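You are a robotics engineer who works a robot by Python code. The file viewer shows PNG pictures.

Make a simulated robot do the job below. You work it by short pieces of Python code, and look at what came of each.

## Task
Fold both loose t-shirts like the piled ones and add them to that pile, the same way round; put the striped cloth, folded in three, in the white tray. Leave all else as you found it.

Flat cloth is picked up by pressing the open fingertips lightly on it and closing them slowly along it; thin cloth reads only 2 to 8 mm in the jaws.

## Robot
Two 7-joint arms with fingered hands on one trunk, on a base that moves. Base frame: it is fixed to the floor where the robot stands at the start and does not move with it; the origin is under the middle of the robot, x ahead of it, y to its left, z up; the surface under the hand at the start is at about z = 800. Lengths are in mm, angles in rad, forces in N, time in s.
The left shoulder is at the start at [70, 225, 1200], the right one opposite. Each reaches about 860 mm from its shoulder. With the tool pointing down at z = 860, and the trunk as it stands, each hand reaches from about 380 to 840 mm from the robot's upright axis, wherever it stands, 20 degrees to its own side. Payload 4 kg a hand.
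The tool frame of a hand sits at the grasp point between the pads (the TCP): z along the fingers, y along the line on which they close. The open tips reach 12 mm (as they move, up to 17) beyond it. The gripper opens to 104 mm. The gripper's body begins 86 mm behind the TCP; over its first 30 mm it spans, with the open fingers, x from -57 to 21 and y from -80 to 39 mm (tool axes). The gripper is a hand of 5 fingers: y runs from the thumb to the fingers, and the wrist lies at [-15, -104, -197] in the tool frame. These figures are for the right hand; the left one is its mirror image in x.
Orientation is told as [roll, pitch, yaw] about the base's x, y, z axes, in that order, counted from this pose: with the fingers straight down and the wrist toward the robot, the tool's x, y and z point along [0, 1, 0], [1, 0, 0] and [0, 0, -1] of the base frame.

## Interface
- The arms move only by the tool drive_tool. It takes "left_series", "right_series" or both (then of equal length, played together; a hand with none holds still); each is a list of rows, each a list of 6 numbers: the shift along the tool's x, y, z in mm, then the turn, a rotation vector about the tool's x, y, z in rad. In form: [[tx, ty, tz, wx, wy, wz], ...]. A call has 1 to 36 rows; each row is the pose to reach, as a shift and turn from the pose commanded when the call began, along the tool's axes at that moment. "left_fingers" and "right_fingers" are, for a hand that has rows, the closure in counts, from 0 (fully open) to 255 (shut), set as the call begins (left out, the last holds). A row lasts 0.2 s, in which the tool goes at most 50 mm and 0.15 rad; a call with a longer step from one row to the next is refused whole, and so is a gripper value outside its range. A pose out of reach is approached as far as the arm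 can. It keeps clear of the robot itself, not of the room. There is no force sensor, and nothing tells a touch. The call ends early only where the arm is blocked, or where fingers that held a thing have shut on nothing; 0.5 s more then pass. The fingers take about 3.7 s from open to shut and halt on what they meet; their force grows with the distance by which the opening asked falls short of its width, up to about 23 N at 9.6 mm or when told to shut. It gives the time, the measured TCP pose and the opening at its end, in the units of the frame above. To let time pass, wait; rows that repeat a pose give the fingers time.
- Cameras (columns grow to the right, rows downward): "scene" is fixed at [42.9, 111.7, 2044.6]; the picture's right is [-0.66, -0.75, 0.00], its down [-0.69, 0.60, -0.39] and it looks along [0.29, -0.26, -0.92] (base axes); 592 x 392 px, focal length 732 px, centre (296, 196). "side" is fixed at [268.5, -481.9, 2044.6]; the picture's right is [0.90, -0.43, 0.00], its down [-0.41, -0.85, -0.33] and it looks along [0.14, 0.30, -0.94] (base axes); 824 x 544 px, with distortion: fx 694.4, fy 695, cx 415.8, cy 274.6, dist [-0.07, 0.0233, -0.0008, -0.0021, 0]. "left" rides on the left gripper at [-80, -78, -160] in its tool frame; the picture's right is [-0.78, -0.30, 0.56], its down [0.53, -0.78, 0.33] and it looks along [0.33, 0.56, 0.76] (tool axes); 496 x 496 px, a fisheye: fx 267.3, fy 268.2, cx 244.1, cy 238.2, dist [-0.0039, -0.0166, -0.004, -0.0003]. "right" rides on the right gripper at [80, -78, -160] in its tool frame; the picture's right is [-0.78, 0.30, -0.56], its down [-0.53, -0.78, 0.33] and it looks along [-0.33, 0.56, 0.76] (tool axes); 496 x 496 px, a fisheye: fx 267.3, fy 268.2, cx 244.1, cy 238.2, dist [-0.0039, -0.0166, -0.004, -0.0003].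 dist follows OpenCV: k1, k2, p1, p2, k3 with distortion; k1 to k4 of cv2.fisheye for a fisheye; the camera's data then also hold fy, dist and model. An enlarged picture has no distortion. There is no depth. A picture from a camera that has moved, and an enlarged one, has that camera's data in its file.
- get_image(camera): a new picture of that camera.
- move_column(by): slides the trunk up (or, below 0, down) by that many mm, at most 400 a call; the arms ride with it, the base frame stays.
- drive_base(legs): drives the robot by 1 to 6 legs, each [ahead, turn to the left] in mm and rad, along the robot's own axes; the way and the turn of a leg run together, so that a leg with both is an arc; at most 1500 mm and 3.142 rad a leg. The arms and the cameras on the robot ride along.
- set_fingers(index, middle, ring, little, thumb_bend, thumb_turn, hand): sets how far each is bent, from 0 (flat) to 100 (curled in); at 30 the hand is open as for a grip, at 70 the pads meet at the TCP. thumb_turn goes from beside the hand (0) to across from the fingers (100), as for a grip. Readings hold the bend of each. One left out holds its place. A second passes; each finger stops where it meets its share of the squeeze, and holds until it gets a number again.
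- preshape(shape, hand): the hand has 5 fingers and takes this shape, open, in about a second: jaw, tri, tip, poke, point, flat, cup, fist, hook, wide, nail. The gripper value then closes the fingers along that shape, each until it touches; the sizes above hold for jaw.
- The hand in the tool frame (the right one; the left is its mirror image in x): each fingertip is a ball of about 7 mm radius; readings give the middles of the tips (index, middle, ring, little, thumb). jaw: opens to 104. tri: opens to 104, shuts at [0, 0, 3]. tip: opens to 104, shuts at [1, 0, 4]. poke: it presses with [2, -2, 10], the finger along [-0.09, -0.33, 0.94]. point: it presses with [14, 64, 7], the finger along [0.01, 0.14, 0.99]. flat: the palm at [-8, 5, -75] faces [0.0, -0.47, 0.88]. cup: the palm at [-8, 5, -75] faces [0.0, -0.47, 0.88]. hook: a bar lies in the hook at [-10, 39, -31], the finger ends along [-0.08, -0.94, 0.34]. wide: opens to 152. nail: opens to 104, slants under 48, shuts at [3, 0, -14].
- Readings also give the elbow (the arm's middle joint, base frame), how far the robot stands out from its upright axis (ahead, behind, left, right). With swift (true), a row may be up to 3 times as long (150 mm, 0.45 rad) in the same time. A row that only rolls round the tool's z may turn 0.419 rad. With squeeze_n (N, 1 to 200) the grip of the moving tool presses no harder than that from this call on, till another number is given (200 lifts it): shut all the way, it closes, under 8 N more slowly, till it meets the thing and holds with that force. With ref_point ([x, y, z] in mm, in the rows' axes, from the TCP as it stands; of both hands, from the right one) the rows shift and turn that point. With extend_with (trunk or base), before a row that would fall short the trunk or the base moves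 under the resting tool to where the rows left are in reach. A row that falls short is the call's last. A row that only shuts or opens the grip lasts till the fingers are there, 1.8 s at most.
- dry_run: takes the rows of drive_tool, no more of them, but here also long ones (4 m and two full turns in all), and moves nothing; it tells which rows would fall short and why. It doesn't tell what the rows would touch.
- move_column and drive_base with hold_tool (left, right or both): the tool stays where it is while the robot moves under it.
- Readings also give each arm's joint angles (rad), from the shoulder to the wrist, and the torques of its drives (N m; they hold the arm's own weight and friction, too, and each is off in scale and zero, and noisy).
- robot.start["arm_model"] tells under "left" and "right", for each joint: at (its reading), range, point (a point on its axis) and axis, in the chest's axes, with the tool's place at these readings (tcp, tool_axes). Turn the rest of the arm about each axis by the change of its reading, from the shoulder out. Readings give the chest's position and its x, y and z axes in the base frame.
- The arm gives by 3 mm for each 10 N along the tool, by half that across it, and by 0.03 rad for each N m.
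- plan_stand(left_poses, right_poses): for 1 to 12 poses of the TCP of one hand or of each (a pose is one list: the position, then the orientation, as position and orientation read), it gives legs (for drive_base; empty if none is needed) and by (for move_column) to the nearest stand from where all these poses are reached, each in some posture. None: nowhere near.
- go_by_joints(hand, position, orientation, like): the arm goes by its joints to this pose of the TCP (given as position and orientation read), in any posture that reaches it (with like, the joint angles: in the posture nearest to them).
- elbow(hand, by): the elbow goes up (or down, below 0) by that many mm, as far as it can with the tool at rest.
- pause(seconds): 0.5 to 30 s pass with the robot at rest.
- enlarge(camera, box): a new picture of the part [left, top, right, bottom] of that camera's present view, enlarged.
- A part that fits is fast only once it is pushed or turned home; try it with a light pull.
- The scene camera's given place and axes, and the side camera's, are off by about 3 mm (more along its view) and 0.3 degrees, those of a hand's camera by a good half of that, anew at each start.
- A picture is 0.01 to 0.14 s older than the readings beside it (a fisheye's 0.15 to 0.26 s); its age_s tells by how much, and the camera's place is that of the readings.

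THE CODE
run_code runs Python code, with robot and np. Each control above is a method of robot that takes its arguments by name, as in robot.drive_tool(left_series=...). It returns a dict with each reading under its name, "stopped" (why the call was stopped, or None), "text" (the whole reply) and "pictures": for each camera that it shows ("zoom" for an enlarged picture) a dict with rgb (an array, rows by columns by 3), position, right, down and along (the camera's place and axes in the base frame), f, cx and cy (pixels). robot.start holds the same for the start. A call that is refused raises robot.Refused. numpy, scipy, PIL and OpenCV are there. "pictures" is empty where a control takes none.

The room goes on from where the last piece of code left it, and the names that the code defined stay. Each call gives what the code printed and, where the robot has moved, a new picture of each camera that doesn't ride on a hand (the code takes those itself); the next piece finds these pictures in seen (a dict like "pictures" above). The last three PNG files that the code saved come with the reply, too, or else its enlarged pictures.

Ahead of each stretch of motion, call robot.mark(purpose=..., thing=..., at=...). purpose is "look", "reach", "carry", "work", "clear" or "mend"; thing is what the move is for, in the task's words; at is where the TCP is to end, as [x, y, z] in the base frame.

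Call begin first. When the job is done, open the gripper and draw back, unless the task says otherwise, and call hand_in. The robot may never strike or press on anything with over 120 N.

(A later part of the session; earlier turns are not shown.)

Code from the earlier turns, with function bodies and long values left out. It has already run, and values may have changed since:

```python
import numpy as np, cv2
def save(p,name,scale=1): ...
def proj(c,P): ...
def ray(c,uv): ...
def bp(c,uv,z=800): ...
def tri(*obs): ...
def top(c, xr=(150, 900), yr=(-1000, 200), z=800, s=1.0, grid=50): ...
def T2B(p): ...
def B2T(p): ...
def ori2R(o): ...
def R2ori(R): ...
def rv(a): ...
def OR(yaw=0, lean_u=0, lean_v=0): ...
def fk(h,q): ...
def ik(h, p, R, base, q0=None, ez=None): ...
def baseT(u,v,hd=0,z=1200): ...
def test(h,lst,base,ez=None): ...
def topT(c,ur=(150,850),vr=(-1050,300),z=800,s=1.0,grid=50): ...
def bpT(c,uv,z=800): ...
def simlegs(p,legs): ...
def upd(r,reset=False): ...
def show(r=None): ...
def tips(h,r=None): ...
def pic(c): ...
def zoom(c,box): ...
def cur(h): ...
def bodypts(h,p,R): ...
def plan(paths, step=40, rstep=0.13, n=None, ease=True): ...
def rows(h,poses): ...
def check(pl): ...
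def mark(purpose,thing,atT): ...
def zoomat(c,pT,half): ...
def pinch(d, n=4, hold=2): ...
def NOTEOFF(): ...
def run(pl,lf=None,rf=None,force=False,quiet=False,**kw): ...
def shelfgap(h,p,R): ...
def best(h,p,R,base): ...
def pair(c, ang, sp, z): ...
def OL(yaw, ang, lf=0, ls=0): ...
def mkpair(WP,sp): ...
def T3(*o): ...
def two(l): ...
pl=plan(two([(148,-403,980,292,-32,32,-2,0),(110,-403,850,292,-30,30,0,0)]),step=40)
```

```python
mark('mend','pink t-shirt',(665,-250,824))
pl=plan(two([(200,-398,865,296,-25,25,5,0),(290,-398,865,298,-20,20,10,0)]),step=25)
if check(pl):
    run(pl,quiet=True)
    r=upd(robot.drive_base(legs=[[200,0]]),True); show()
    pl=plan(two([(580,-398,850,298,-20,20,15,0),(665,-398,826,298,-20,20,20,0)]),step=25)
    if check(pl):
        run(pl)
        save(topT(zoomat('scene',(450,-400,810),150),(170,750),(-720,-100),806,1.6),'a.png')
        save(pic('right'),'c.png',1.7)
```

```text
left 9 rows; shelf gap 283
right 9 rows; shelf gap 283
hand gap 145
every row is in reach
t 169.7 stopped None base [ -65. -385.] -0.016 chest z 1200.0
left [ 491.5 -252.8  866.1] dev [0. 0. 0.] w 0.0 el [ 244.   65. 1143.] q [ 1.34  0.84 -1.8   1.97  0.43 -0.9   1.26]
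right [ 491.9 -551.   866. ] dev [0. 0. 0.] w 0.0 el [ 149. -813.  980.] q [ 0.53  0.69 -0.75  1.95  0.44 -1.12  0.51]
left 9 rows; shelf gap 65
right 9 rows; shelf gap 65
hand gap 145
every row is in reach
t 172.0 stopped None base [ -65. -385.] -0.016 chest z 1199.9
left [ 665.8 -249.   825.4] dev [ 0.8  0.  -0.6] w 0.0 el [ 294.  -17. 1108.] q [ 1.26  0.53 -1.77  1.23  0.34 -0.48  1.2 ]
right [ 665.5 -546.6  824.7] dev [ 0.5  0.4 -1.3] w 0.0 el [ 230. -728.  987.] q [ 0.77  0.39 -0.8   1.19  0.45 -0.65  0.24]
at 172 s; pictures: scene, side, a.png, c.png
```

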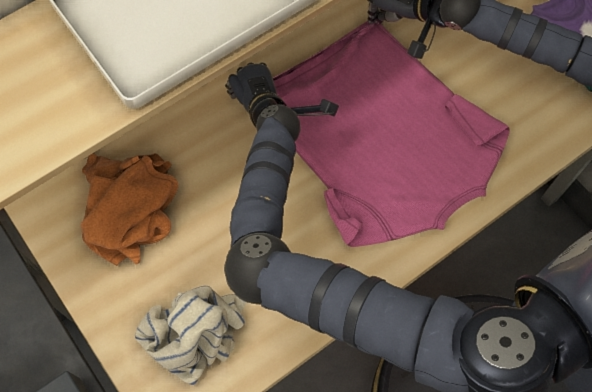

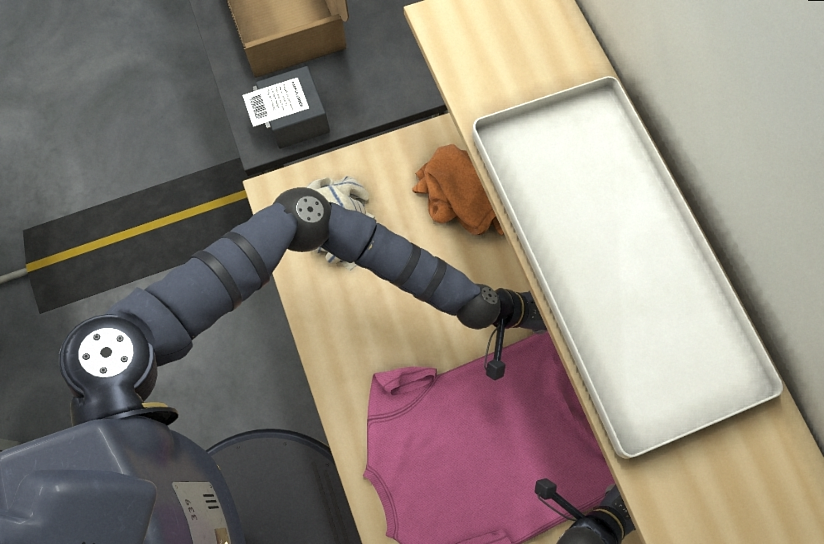

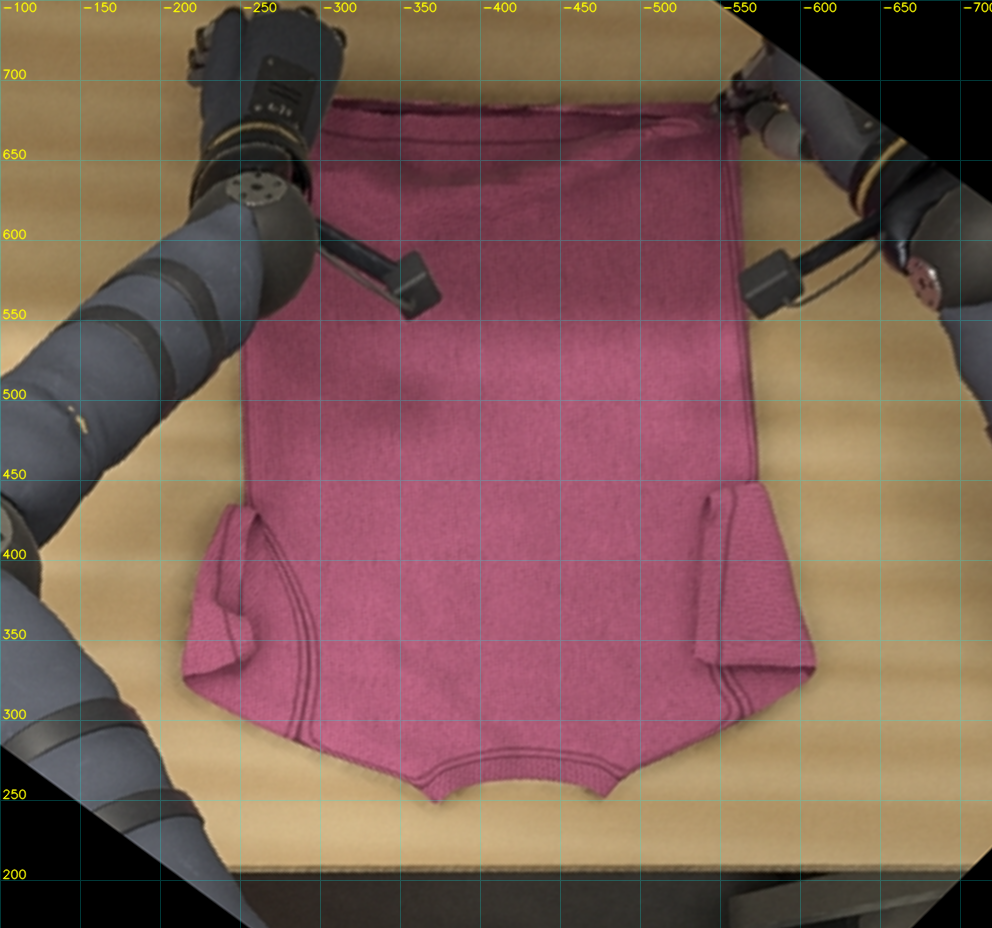

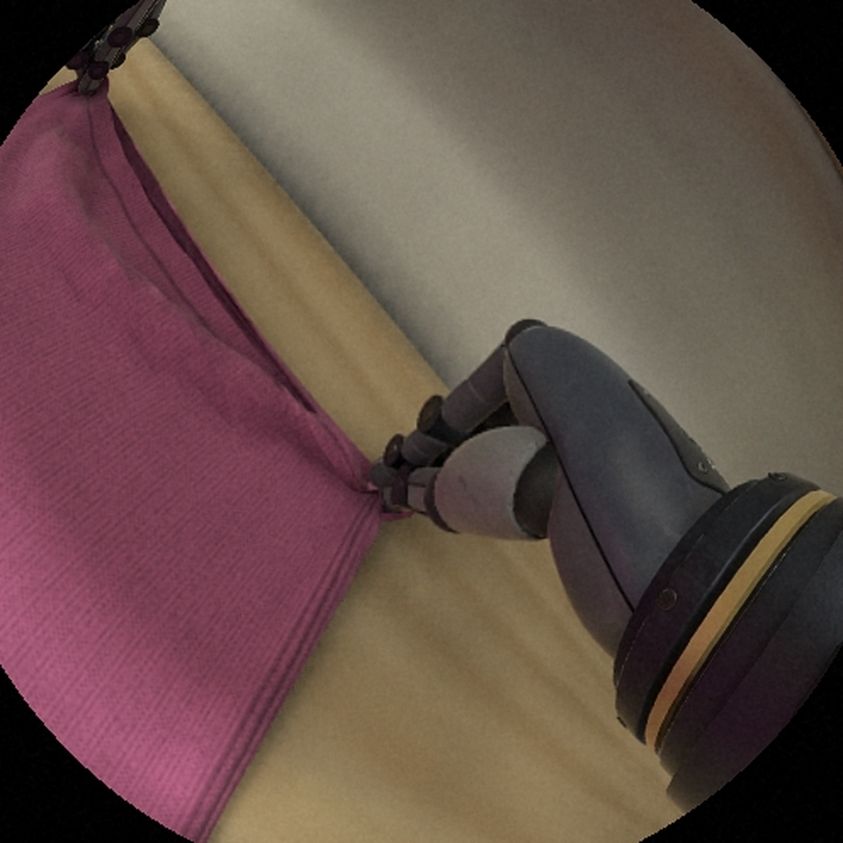

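```python
zs=zoomat('scene',(370,-560,810),40); zr=zoomat('right',(370,-560,810),60)
zd=zoomat('side',(370,-245,810),50); zs2=zoomat('scene',(370,-245,810),40)
save(topT(zoom('side',[330,300,700,544]),(220,680),(-600,-170),804,2),'a.png')
save(np.hstack([cv2.resize(zs['rgb'],None,fx=1.25,fy=1.25),cv2.resize(zs2['rgb'],None,fx=1.25,fy=1.25)]),'b.png')
save(zd,'c.png',1.1)
```

```text
at 172 s; pictures: a.png, b.png, c.png
```

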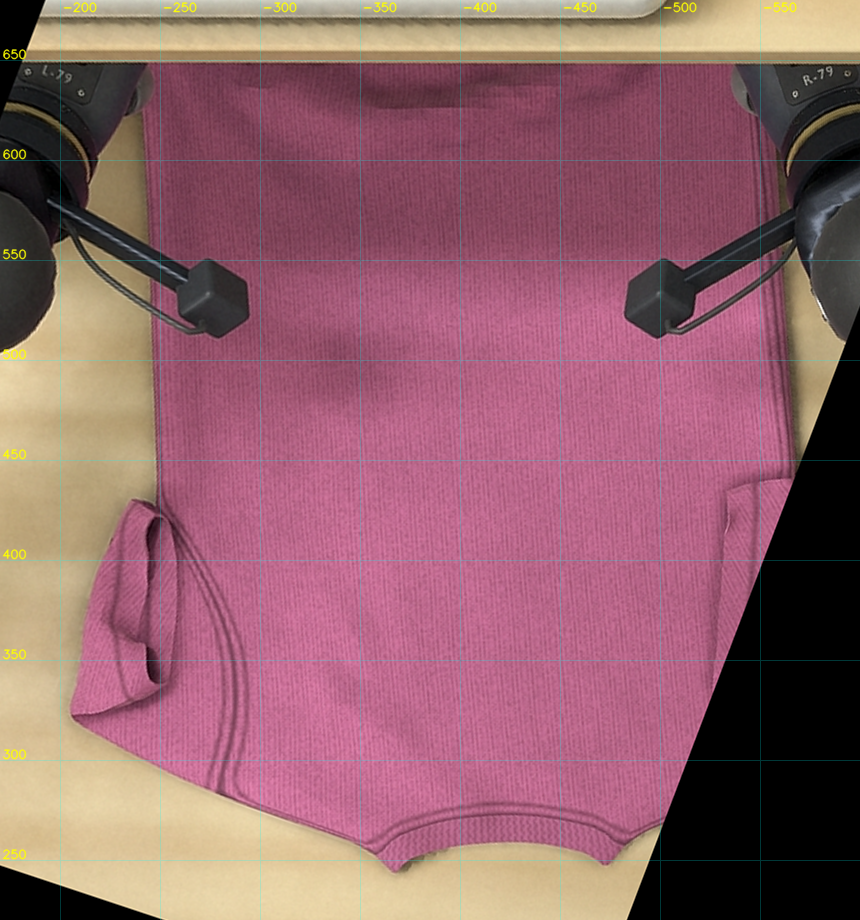

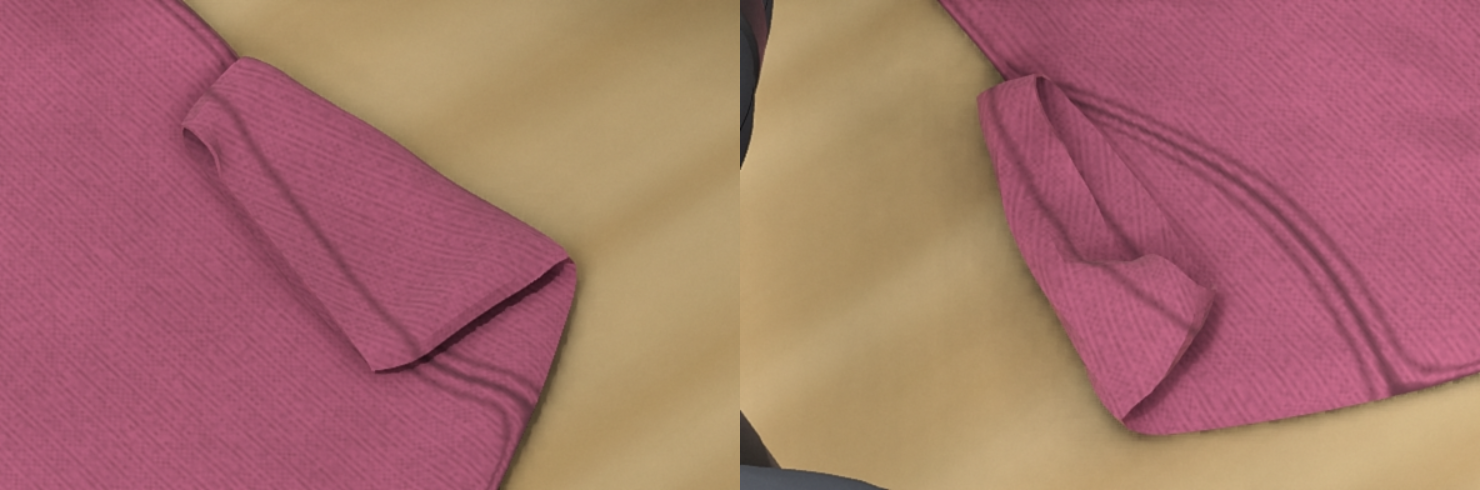

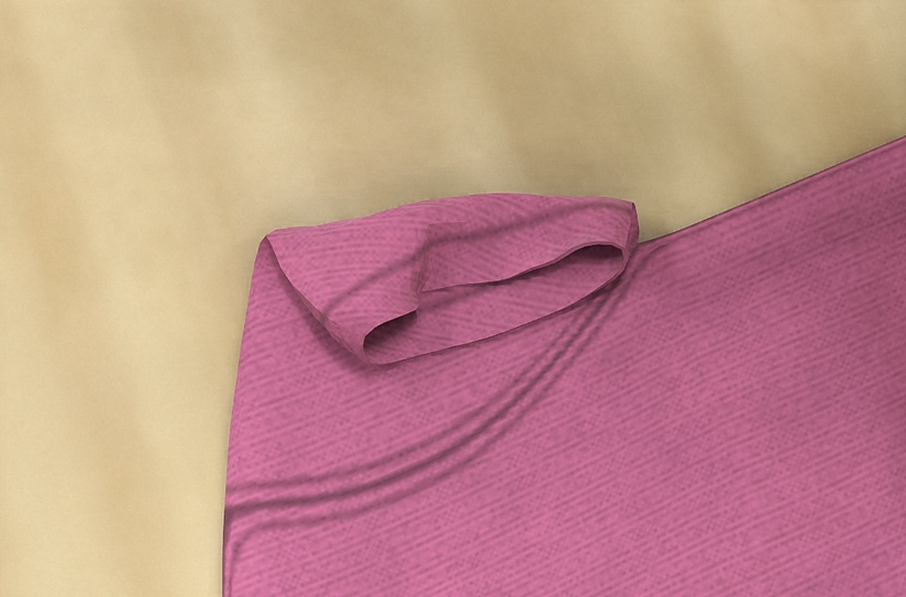

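```python
run(plan({'left':[((665,-245,820),OR(-20,15,0))]},n=2),quiet=True)
mark('reach','pink t-shirt',(345,-532,817))
pl=plan({'left':[((672,-240,826),None),((640,-250,875),OR(-28,18,0)),((470,-370,900),OR(-60,8,0)),((352,-520,860),OR(-88,0,0)),((345,-532,838),OR(-90,0,0))]},step=38)
pl['left']=[cur('left')]*3+pl['left']
if check(pl):
    run(pl,lf=180)
    zl=zoom('left',[190,130,410,350]); save(zl,'a.png',1.7)
    save(topT(zl,(290,460),(-630,-470),810,4),'b.png')
    save(pic('right'),'c.png',1.5)
    print(np.round(tips('left'),1))
```

```text
left 18 rows; shelf gap 54
every row is in reach
t 177.8 stopped None base [ -65. -385.] -0.016 chest z 1200.5
left [ 345.3 -532.6  838.3] dev [ 0.3 -0.6  0.3] w 30.6 el [ 342. -151. 1174.] q [ 1.52  0.1  -2.02  1.63  1.48 -0.48  0.  ]
right [ 665.2 -547.   825.1] dev [ 0.2 -0.  -0.9] w 0.0 el [ 229. -729.  987.] q [ 0.77  0.39 -0.8   1.19  0.45 -0.65  0.24]
[[ 339.4 -555.5  833.9]
 [ 356.4 -554.7  834.6]
 [ 372.7 -555.7  837.9]
 [ 388.  -557.8  849.8]
 [ 345.8 -510.8  835.5]]
at 178 s; pictures: scene, side, a.png, b.png, c.png
```

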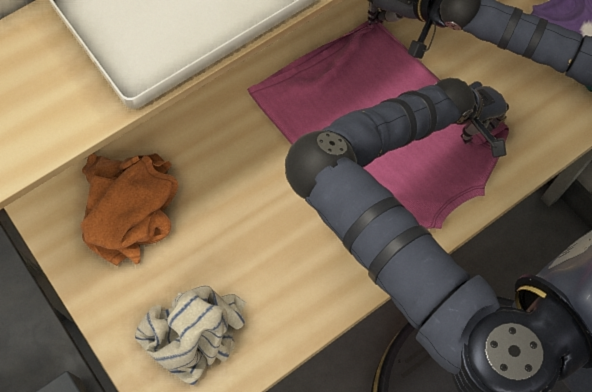

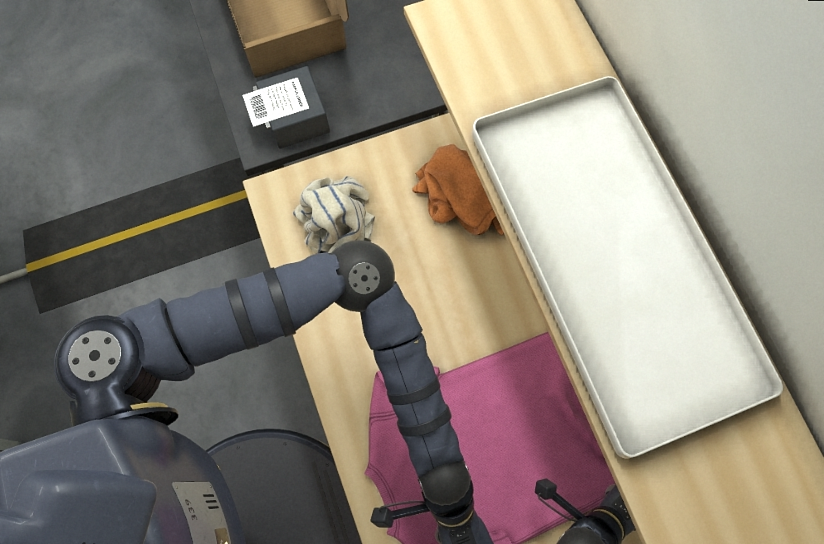

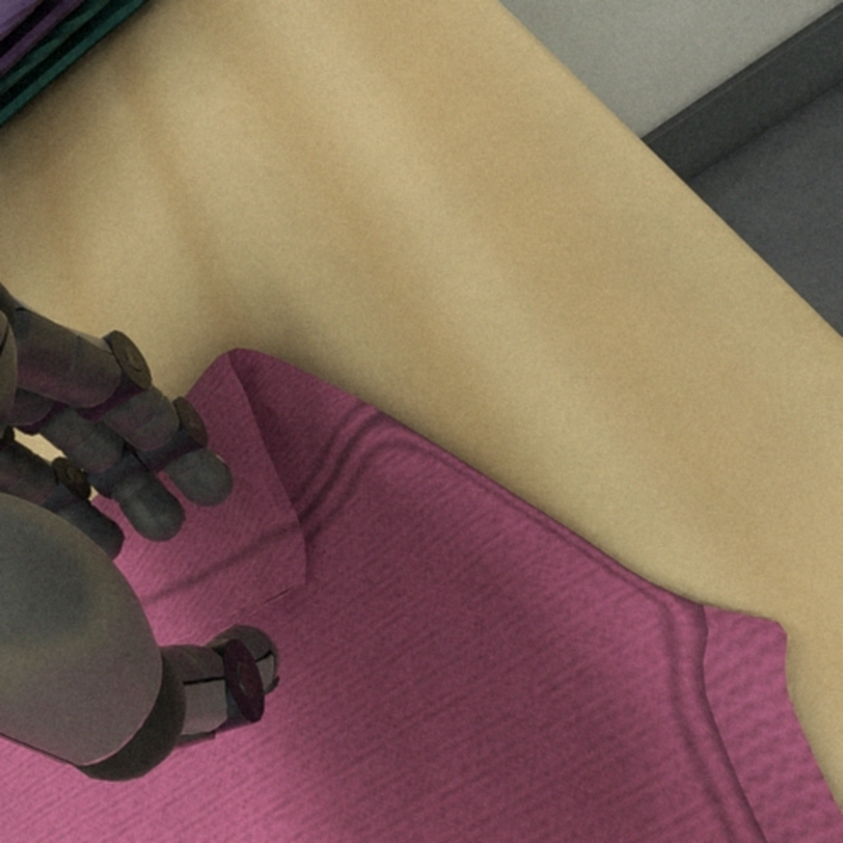

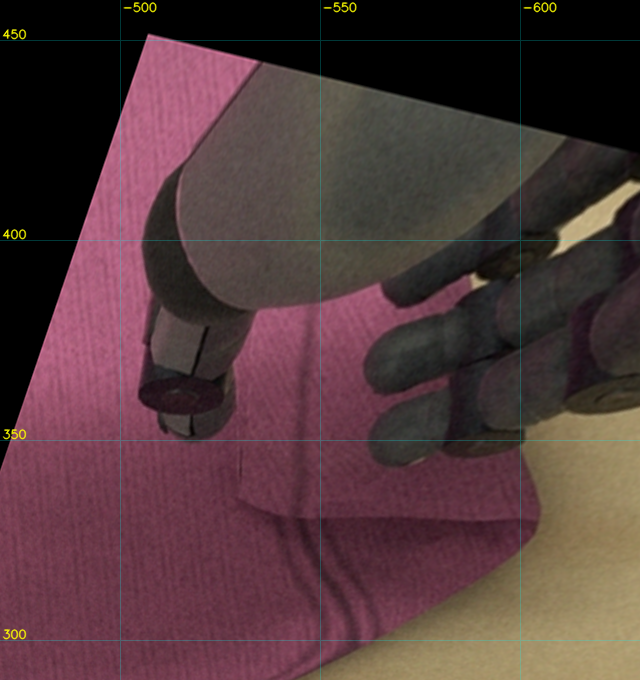

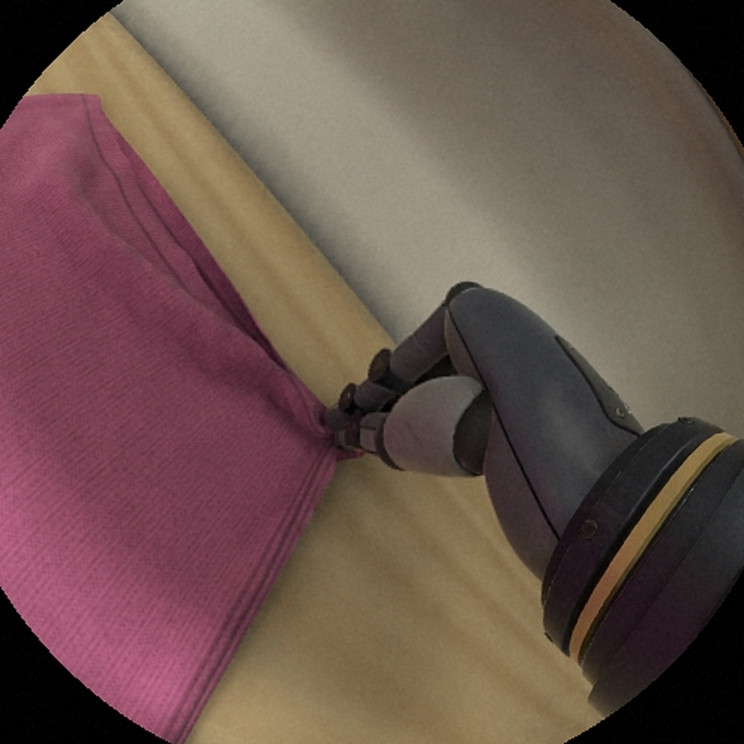

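```python
run(plan({'left':[((347,-539,816),OR(-90,0,0))]},n=3),quiet=True)
pinch({'left':(0,-4,0)},n=3,hold=2)
save(zoom('left',[190,190,370,370]),'a.png',1.3)
mark('work','pink t-shirt',(352,-357,822))
pl=plan({'left':[((348,-530,850),None),((349,-490,880),None)],'right':[((666,-532,850),OR(20,20,0)),((668,-492,868),OR(20,22,0))]},step=20)
if check(pl):
    run(pl)
    save(pic('left'),'b.png',1.5); save(zoomat('scene',(480,-500,810),110),'c.png',1.7)
```

```text
t 180.2 stopped None base [ -65. -385.] -0.016 chest z 1200.5
left [ 347.  -543.2  816.6] dev [ 0.  -0.2  0.6] w 0.0 el [ 341. -163. 1156.] q [ 1.46  0.07 -2.03  1.56  1.47 -0.46 -0.02]
right [ 665.1 -546.9  825.3] dev [ 0.1  0.1 -0.7] w 0.0 el [ 229. -729.  987.] q [ 0.77  0.39 -0.8   1.19  0.45 -0.65  0.24]
left 6 rows; shelf gap 155
right 6 rows; shelf gap 64
hand gap 77
every row is in reach
t 182.0 stopped None base [ -65. -385.] -0.016 chest z 1202.4
left [ 349.5 -489.5  879.8] dev [ 0.5  0.5 -0.2] w 0.0 el [ 338. -102. 1201.] q [ 1.59  0.26 -1.99  1.78  1.54 -0.52 -0.04]
right [ 668.4 -491.8  867.5] dev [ 0.4  0.2 -0.5] w 0.0 el [ 243. -699.  990.] q [ 0.8   0.3  -0.79  1.25  0.31 -0.77  0.33]
at 182 s; pictures: scene, side, a.png, b.png, c.png
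```

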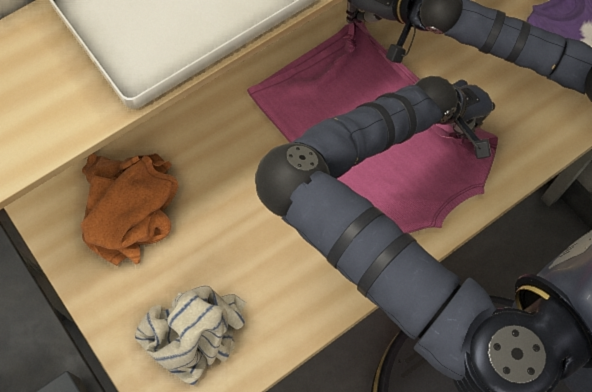

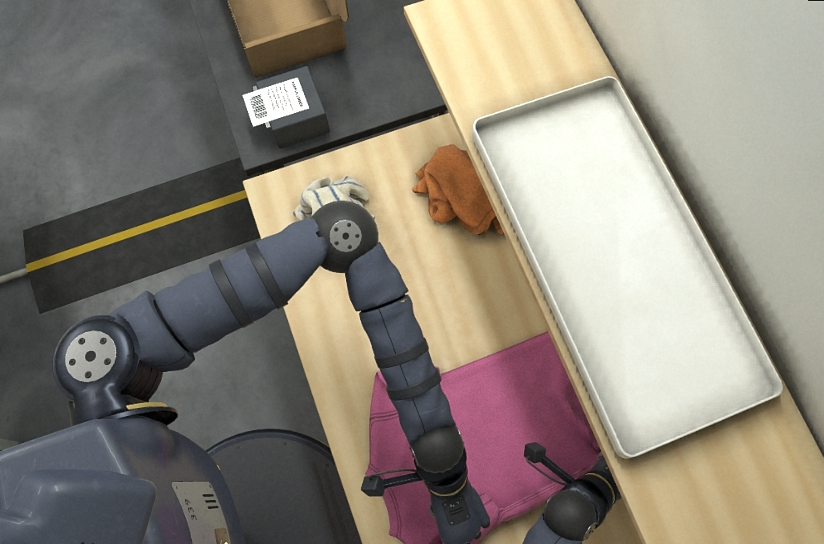

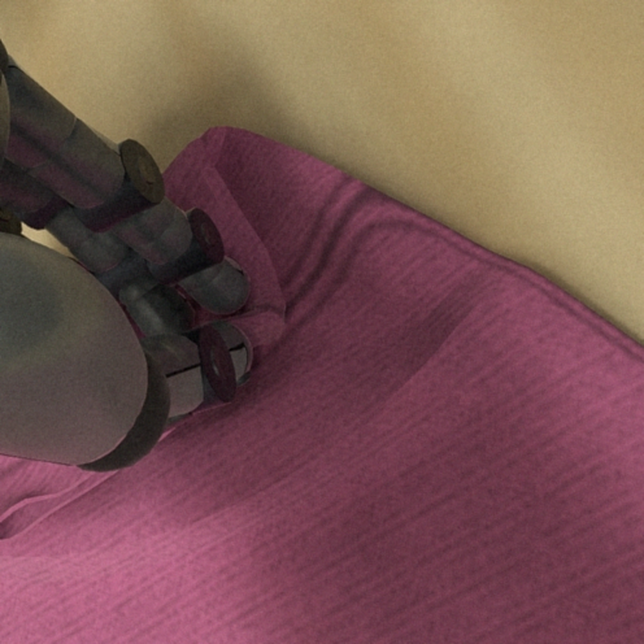

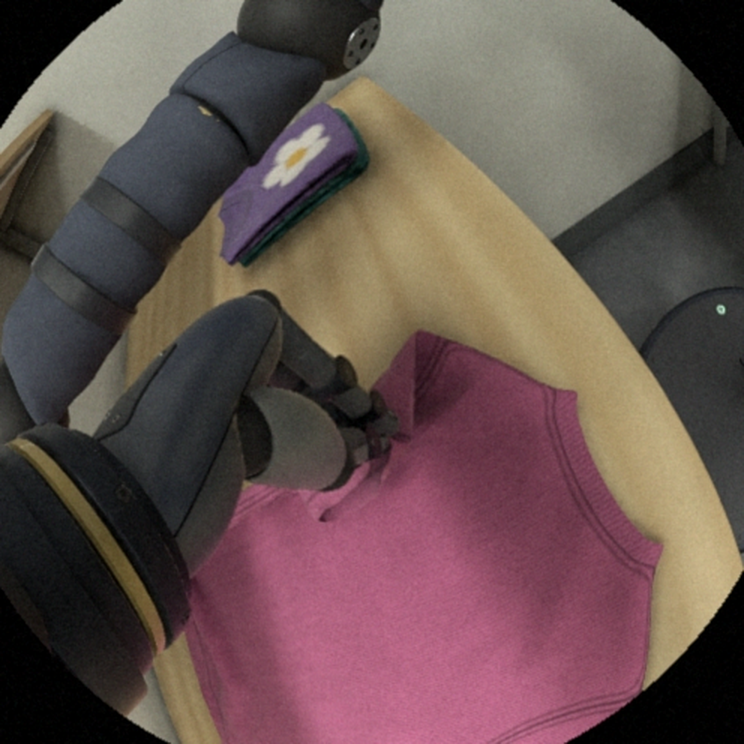

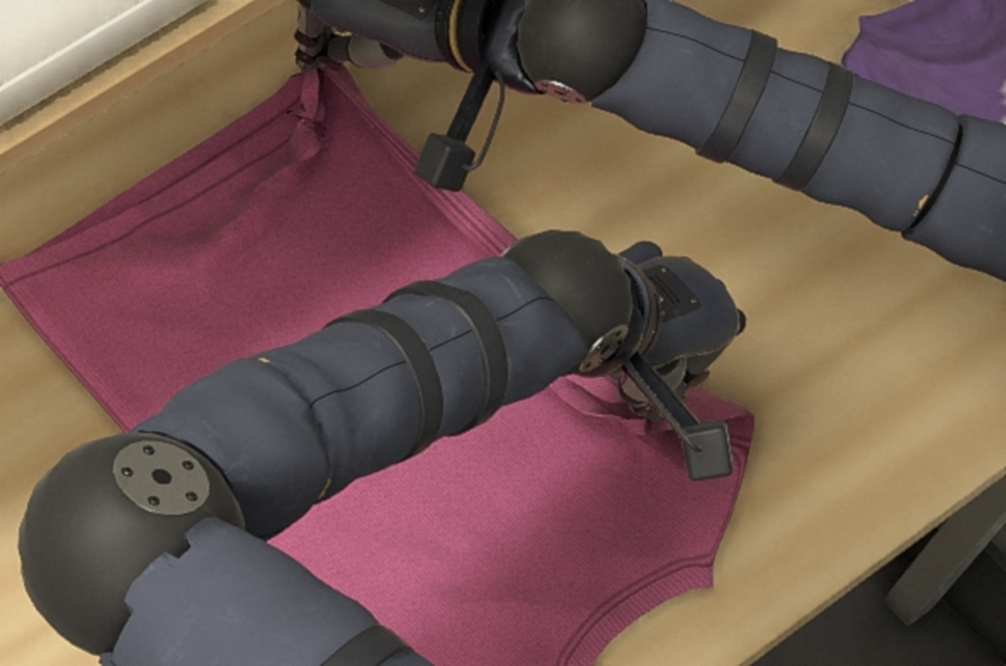

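```python
pl=plan({'left':[((351,-425,872),None),((353,-362,824),OR(-90,0,-8))],'right':[((670,-460,858),OR(25,20,-20)),((671,-432,830),OR(28,18,-36))]},step=20)
if check(pl):
    run(pl)
    save(pic('right'),'b.png',1.5); save(topT(zoomat('scene',(480,-430,810),140),(200,750),(-620,-170),806,1.7),'a.png')
    save(topT(pic('left'),(200,500),(-570,-270),806,2.5),'c.png')
```

```text
left 9 rows; shelf gap 155
right 9 rows; shelf gap 56
hand gap 79
every row is in reach
t 184.5 stopped None base [ -65. -385.] -0.016 chest z 1200.2
left [ 353.4 -361.4  823.6] dev [ 0.4  0.6 -0.4] w 0.0 el [ 277.   29. 1147.] q [ 1.4   0.69 -1.99  1.88  1.76 -0.4  -0.66]
right [ 672.  -431.6  830.2] dev [1.  0.4 0.2] w 0.0 el [ 291. -574. 1038.] q [ 1.03 -0.08 -1.16  0.76  0.03 -1.04  0.3 ]
at 184 s; pictures: scene, side, b.png, a.png, c.png
```

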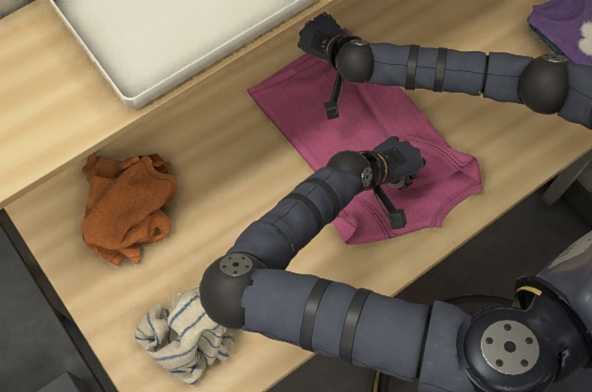

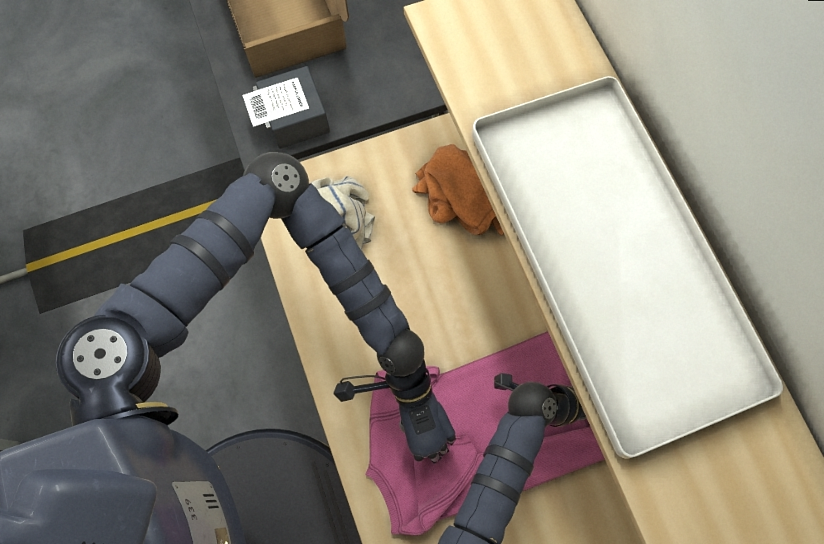

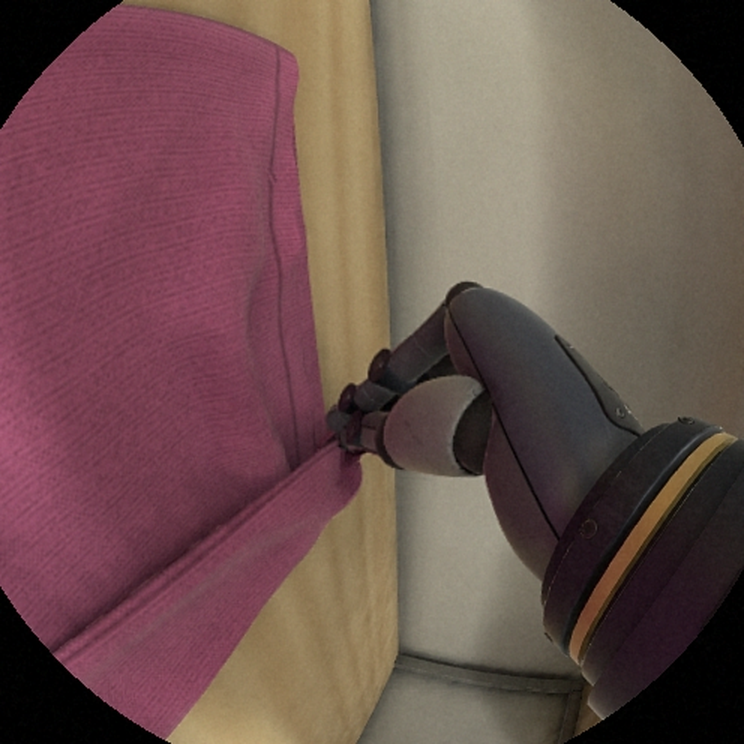

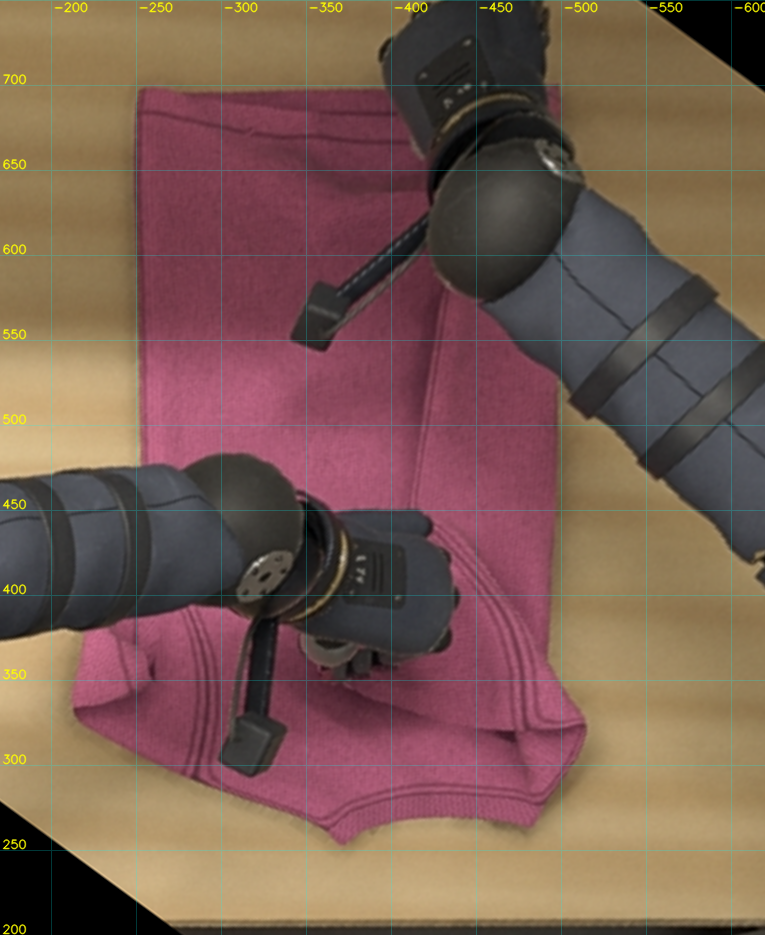

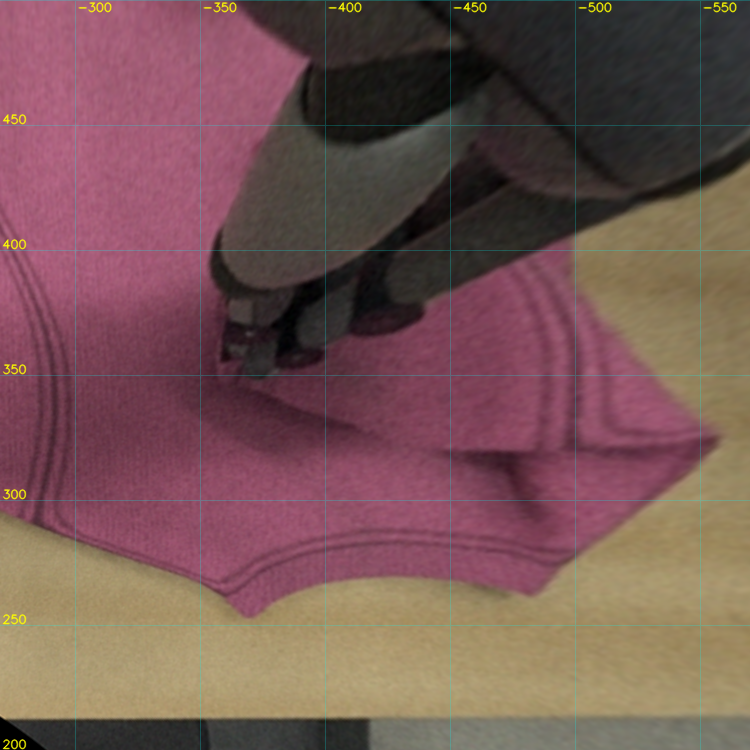

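```python
mark('clear','pink t-shirt',(350,-345,850))
pl=plan({'left':[((350,-350,824),OR(-90,0,0)),((350,-340,855),None)],'right':[((674,-424,832),OR(28,18,-36)),((672,-418,865),OR(28,18,-25))]},step=4,n=8,ease=False)
run(pl,lf=170,rf=170,quiet=True)
mark('reach','pink t-shirt',(660,-258,840))
pl=plan({'left':[((420,-220,890),OR(-80,8,0)),((520,-200,890),OR(-70,15,0)),((600,-235,870),OR(-60,15,0))],
         'right':[((590,-480,895),OR(45,15,0)),((450,-470,895),OR(70,5,0)),((360,-330,875),OR(88,0,0))]})
if check(pl):
    run(pl)
    save(topT(zoomat('scene',(480,-430,810),140),(200,750),(-620,-170),806,1.7),'a.png')
    save(topT(pic('left'),(500,760),(-560,-170),804,2.2),'b.png')
    save(pic('right'),'c.png',1.7)
```

```text
left 14 rows; shelf gap 50
right 14 rows; shelf gap 43
hand gap 73
every row is in reach
t 190.0 stopped None base [ -65. -385.] -0.016 chest z 1200.9
left [ 600.7 -235.   869.4] dev [ 0.7 -0.  -0.6] w 35.8 el [ 282.   28. 1176.] q [ 1.51  0.69 -1.95  1.36  1.85 -0.36 -0.62]
right [ 360.3 -329.2  874.3] dev [ 0.3  0.8 -0.7] w 35.2 el [ 272. -726. 1043.] q [ 1.02  0.4  -1.33  1.8   1.25 -1.07 -0.27]
at 190 s; pictures: scene, side, a.png, b.png, c.png
```

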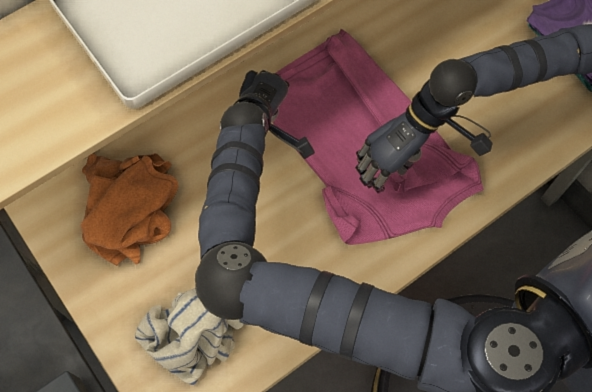

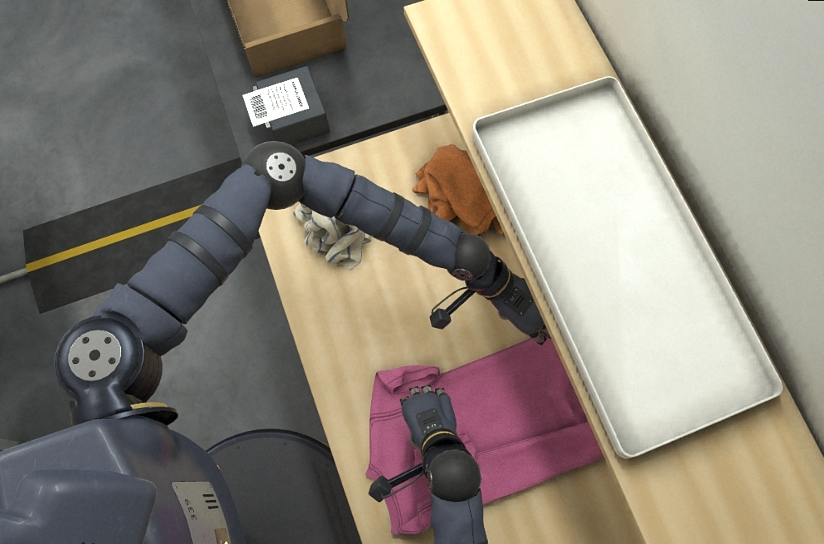

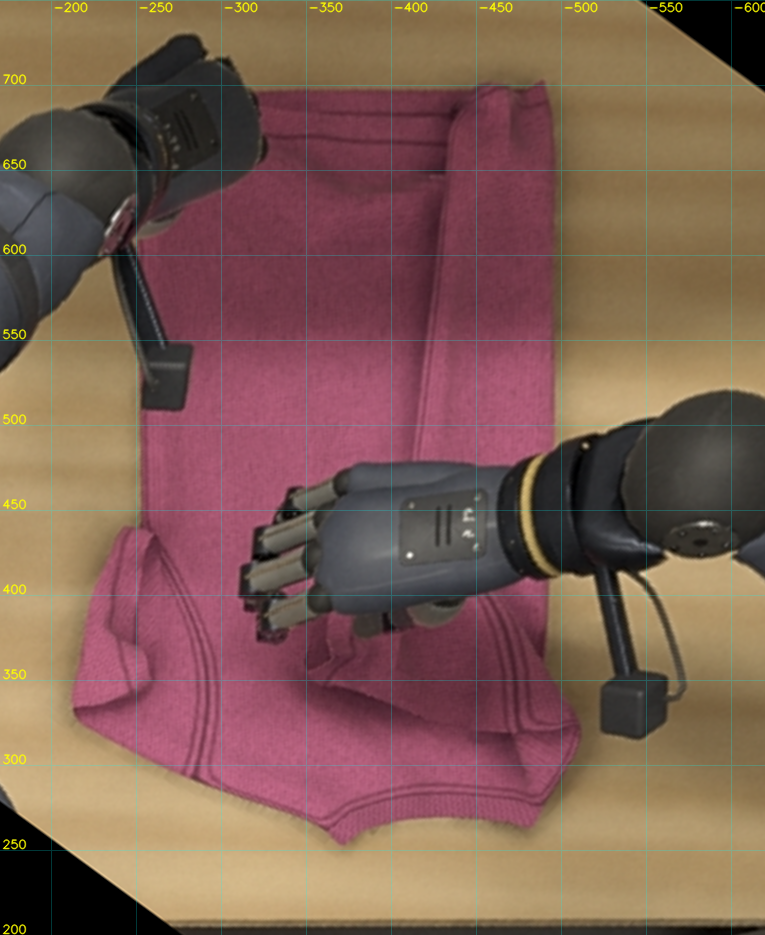

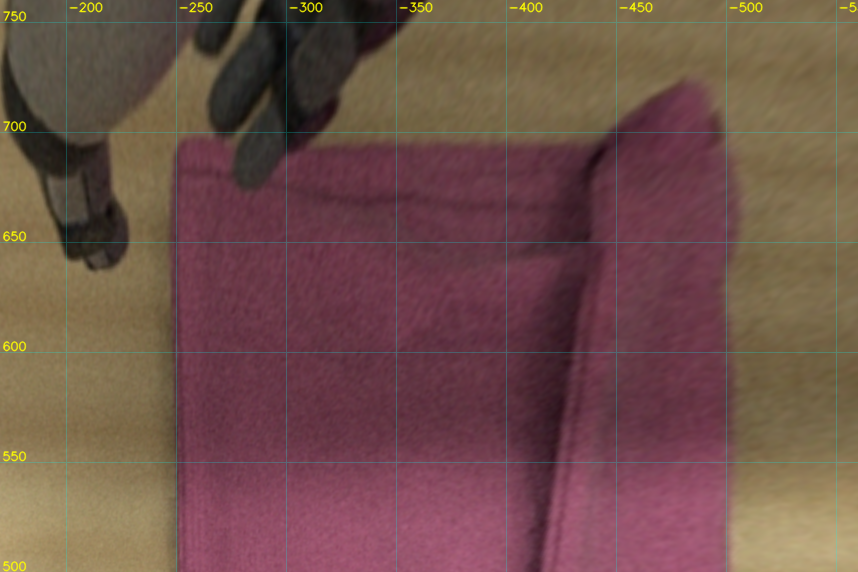

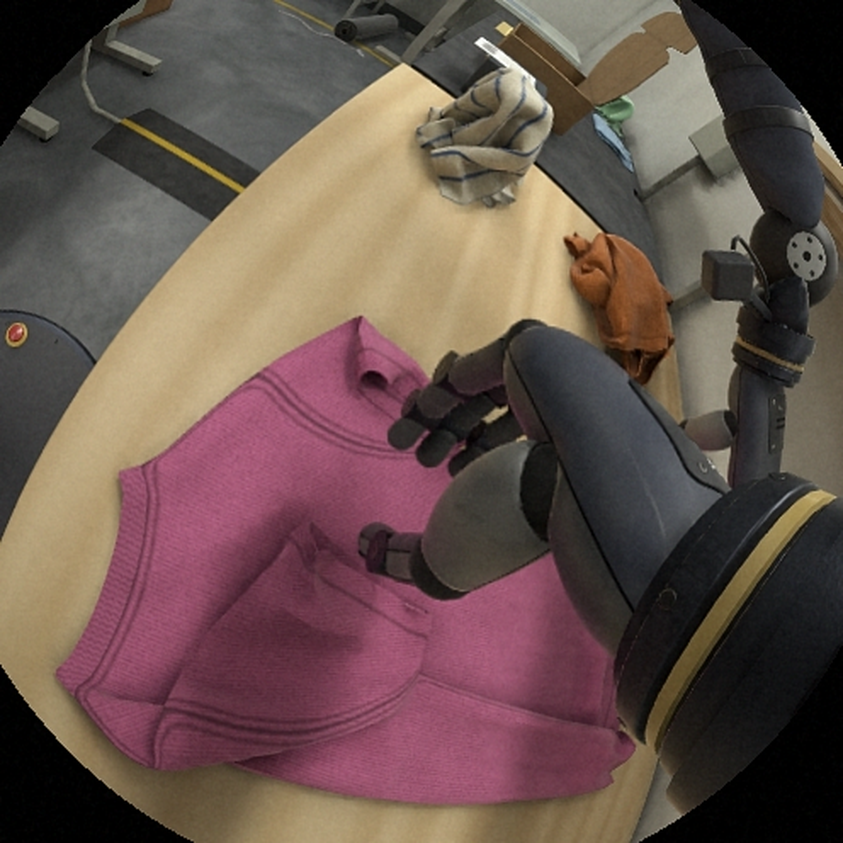

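```python
def level(h,yaw,lu=0,lv=0,w=33,dthumb=0):
    # add a turn about the tool's x so thumb and lowest finger are level (thumb dthumb higher); returns R and TCP height of table contact
    sx=1 if h=='right' else -1; y=w/2+7
    F=np.array([[6*sx,y,4.2],[-11*sx,y,4],[-27*sx,y,0]]); Tm=np.array([0,-y,3.0]); R=OR(yaw,lu,lv); best_=None
    for a in np.radians(np.arange(-25,25,0.25)):
        Rr=R@rv([a,0,0]); zf=(F@Rr.T)[:,2].min(); zt=(Rr@Tm)[2]; e=abs(zt-zf-dthumb)
        if best_ is None or e<best_[0]: best_=(e,Rr,808.4-min(zf,zt))
    return best_[1],best_[2]
RL,zl_=level('left',-65,14,0,33,-0.5); print(zl_)
pl=plan({'left':[((660,-258,845),RL),((669,-261,830),RL),((669,-261,zl_-1.2),RL)],'right':[((354,-258,855),OR(90)),((352,-250,838),OR(90)),((352,-250,816),OR(90))]},step=20)
if check(pl):
    run(pl,lf=177,rf=177)
    for h in('left','right'): print(np.round(tips(h),1))
    save(zoom('left',[170,190,350,370]),'a.png',1.3)
    save(zoom('right',[150,190,330,370]),'b.png',1.3)
```

```text
812.8262864929452
left 8 rows; shelf gap 42
right 8 rows; shelf gap 150
hand gap 69
every row is in reach
t 192.1 stopped None base [ -65. -385.] -0.016 chest z 1199.7
left [ 669.2 -261.4  814.1] dev [ 0.2 -0.4  2.5] w 33.5 el [ 317.  -73. 1106.] q [ 1.28  0.35 -1.67  0.71  2.09 -0.62 -1.16]
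right [ 352.2 -249.9  816.3] dev [0.2 0.1 0.3] w 32.1 el [ 277. -651. 1015.] q [ 0.96  0.16 -1.42  1.56  1.15 -0.98 -0.3 ]
[[ 673.5 -284.   810.7]
 [ 690.  -277.8  814.5]
 [ 702.5 -271.1  821.1]
 [ 715.  -266.6  836.4]
 [ 659.7 -239.2  809.6]]
[[ 345.6 -226.5  812.6]
 [ 363.  -226.7  812. ]
 [ 379.1 -226.3  816.6]
 [ 394.9 -223.8  828.9]
 [ 352.1 -274.3  813.5]]
at 192 s; pictures: scene, side, a.png, b.png
```

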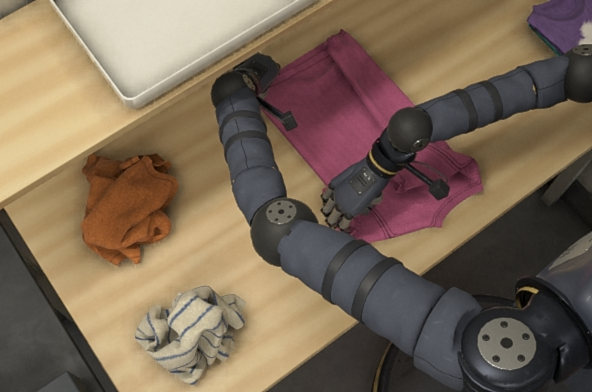

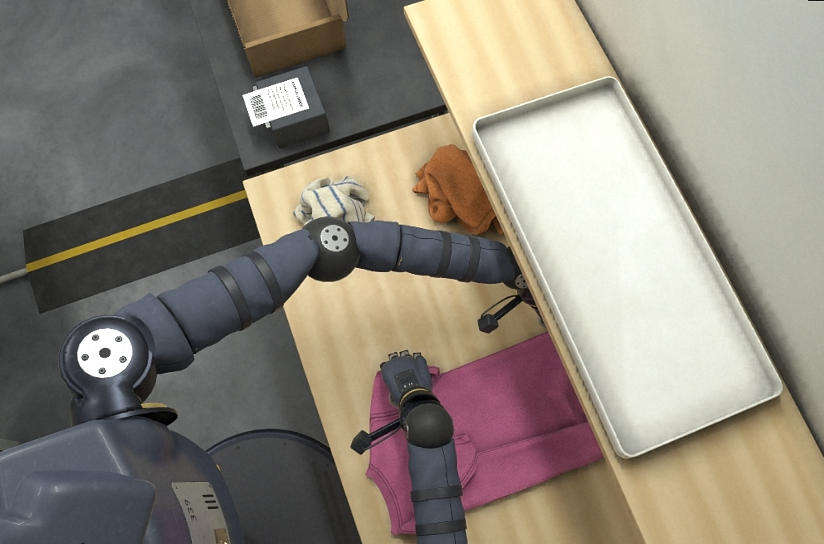

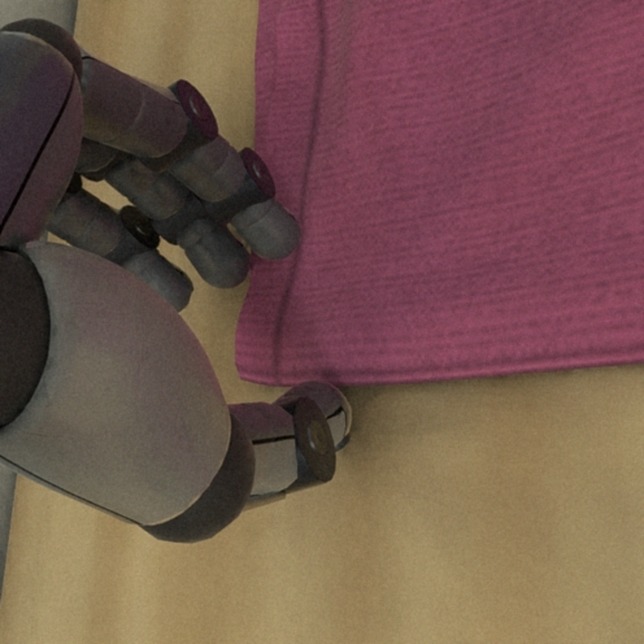

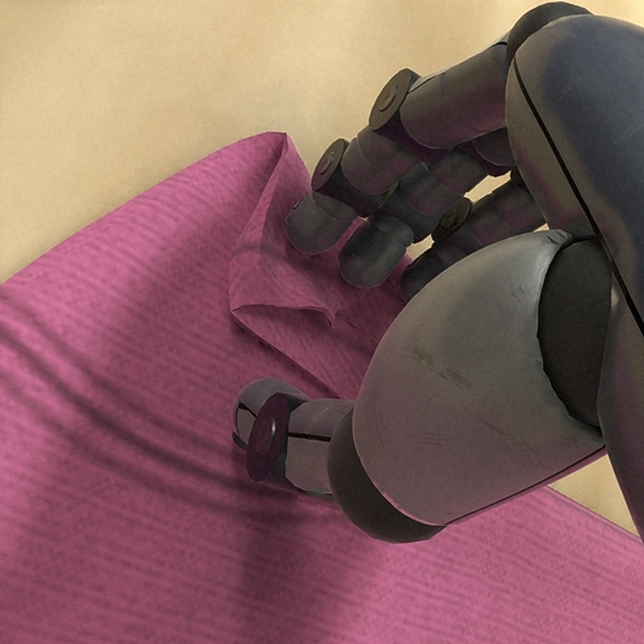

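```python
pinch({'left':(4,-12,-0.5),'right':(0,3,0)},n=4,hold=2)
mark('work','pink t-shirt',(355,-430,826))
pl=plan({'left':[((672,-276,826),None),((671,-290,843),OR(-65,20,3)),((670,-310,849),OR(-65,22,5)),((669,-333,840),OR(-68,22,8)),((668,-348,822),OR(-70,20,12))],
         'right':[((354,-250,860),None),((356,-275,912),None),((356,-320,925),None),((354,-392,890),OR(90,0,6)),((352,-430,828),OR(90,0,10))]},step=24)
if check(pl):
    run(pl)
    save(pic('left'),'b.png',1.5); save(topT(zoomat('scene',(480,-430,810),140),(200,750),(-620,-170),806,1.7),'a.png')
    save(pic('right'),'c.png',1.5)
```

```text
t 193.8 stopped None base [ -65. -385.] -0.016 chest z 1199.7
left [ 674.1 -273.7  814.8] dev [ 1.1 -0.7  3.7] w 0.0 el [ 320.  -87. 1104.] q [ 1.27  0.31 -1.66  0.66  2.09 -0.63 -1.17]
right [ 352.1 -247.1  816.8] dev [ 0.1 -0.1  0.8] w 0.0 el [ 278. -649. 1015.] q [ 0.97  0.16 -1.42  1.56  1.15 -0.98 -0.29]
left 15 rows; shelf gap 61
right 15 rows; shelf gap 140
hand gap 85
every row is in reach
t 197.4 stopped None base [ -65. -385.] -0.016 chest z 1200.9
left [ 667.8 -347.7  821.8] dev [-0.2  0.3 -0.2] w 0.0 el [ 336. -133. 1140.] q [ 1.41  0.16 -1.98  0.79  1.84 -0.47 -0.76]
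right [ 352.5 -429.8  827.5] dev [ 0.5  0.2 -0.5] w 0.0 el [ 191. -822. 1025.] q [ 0.79  0.73 -1.21  1.86  1.5  -0.87 -0.75]
at 198 s; pictures: scene, side, b.png, a.png, c.png
```

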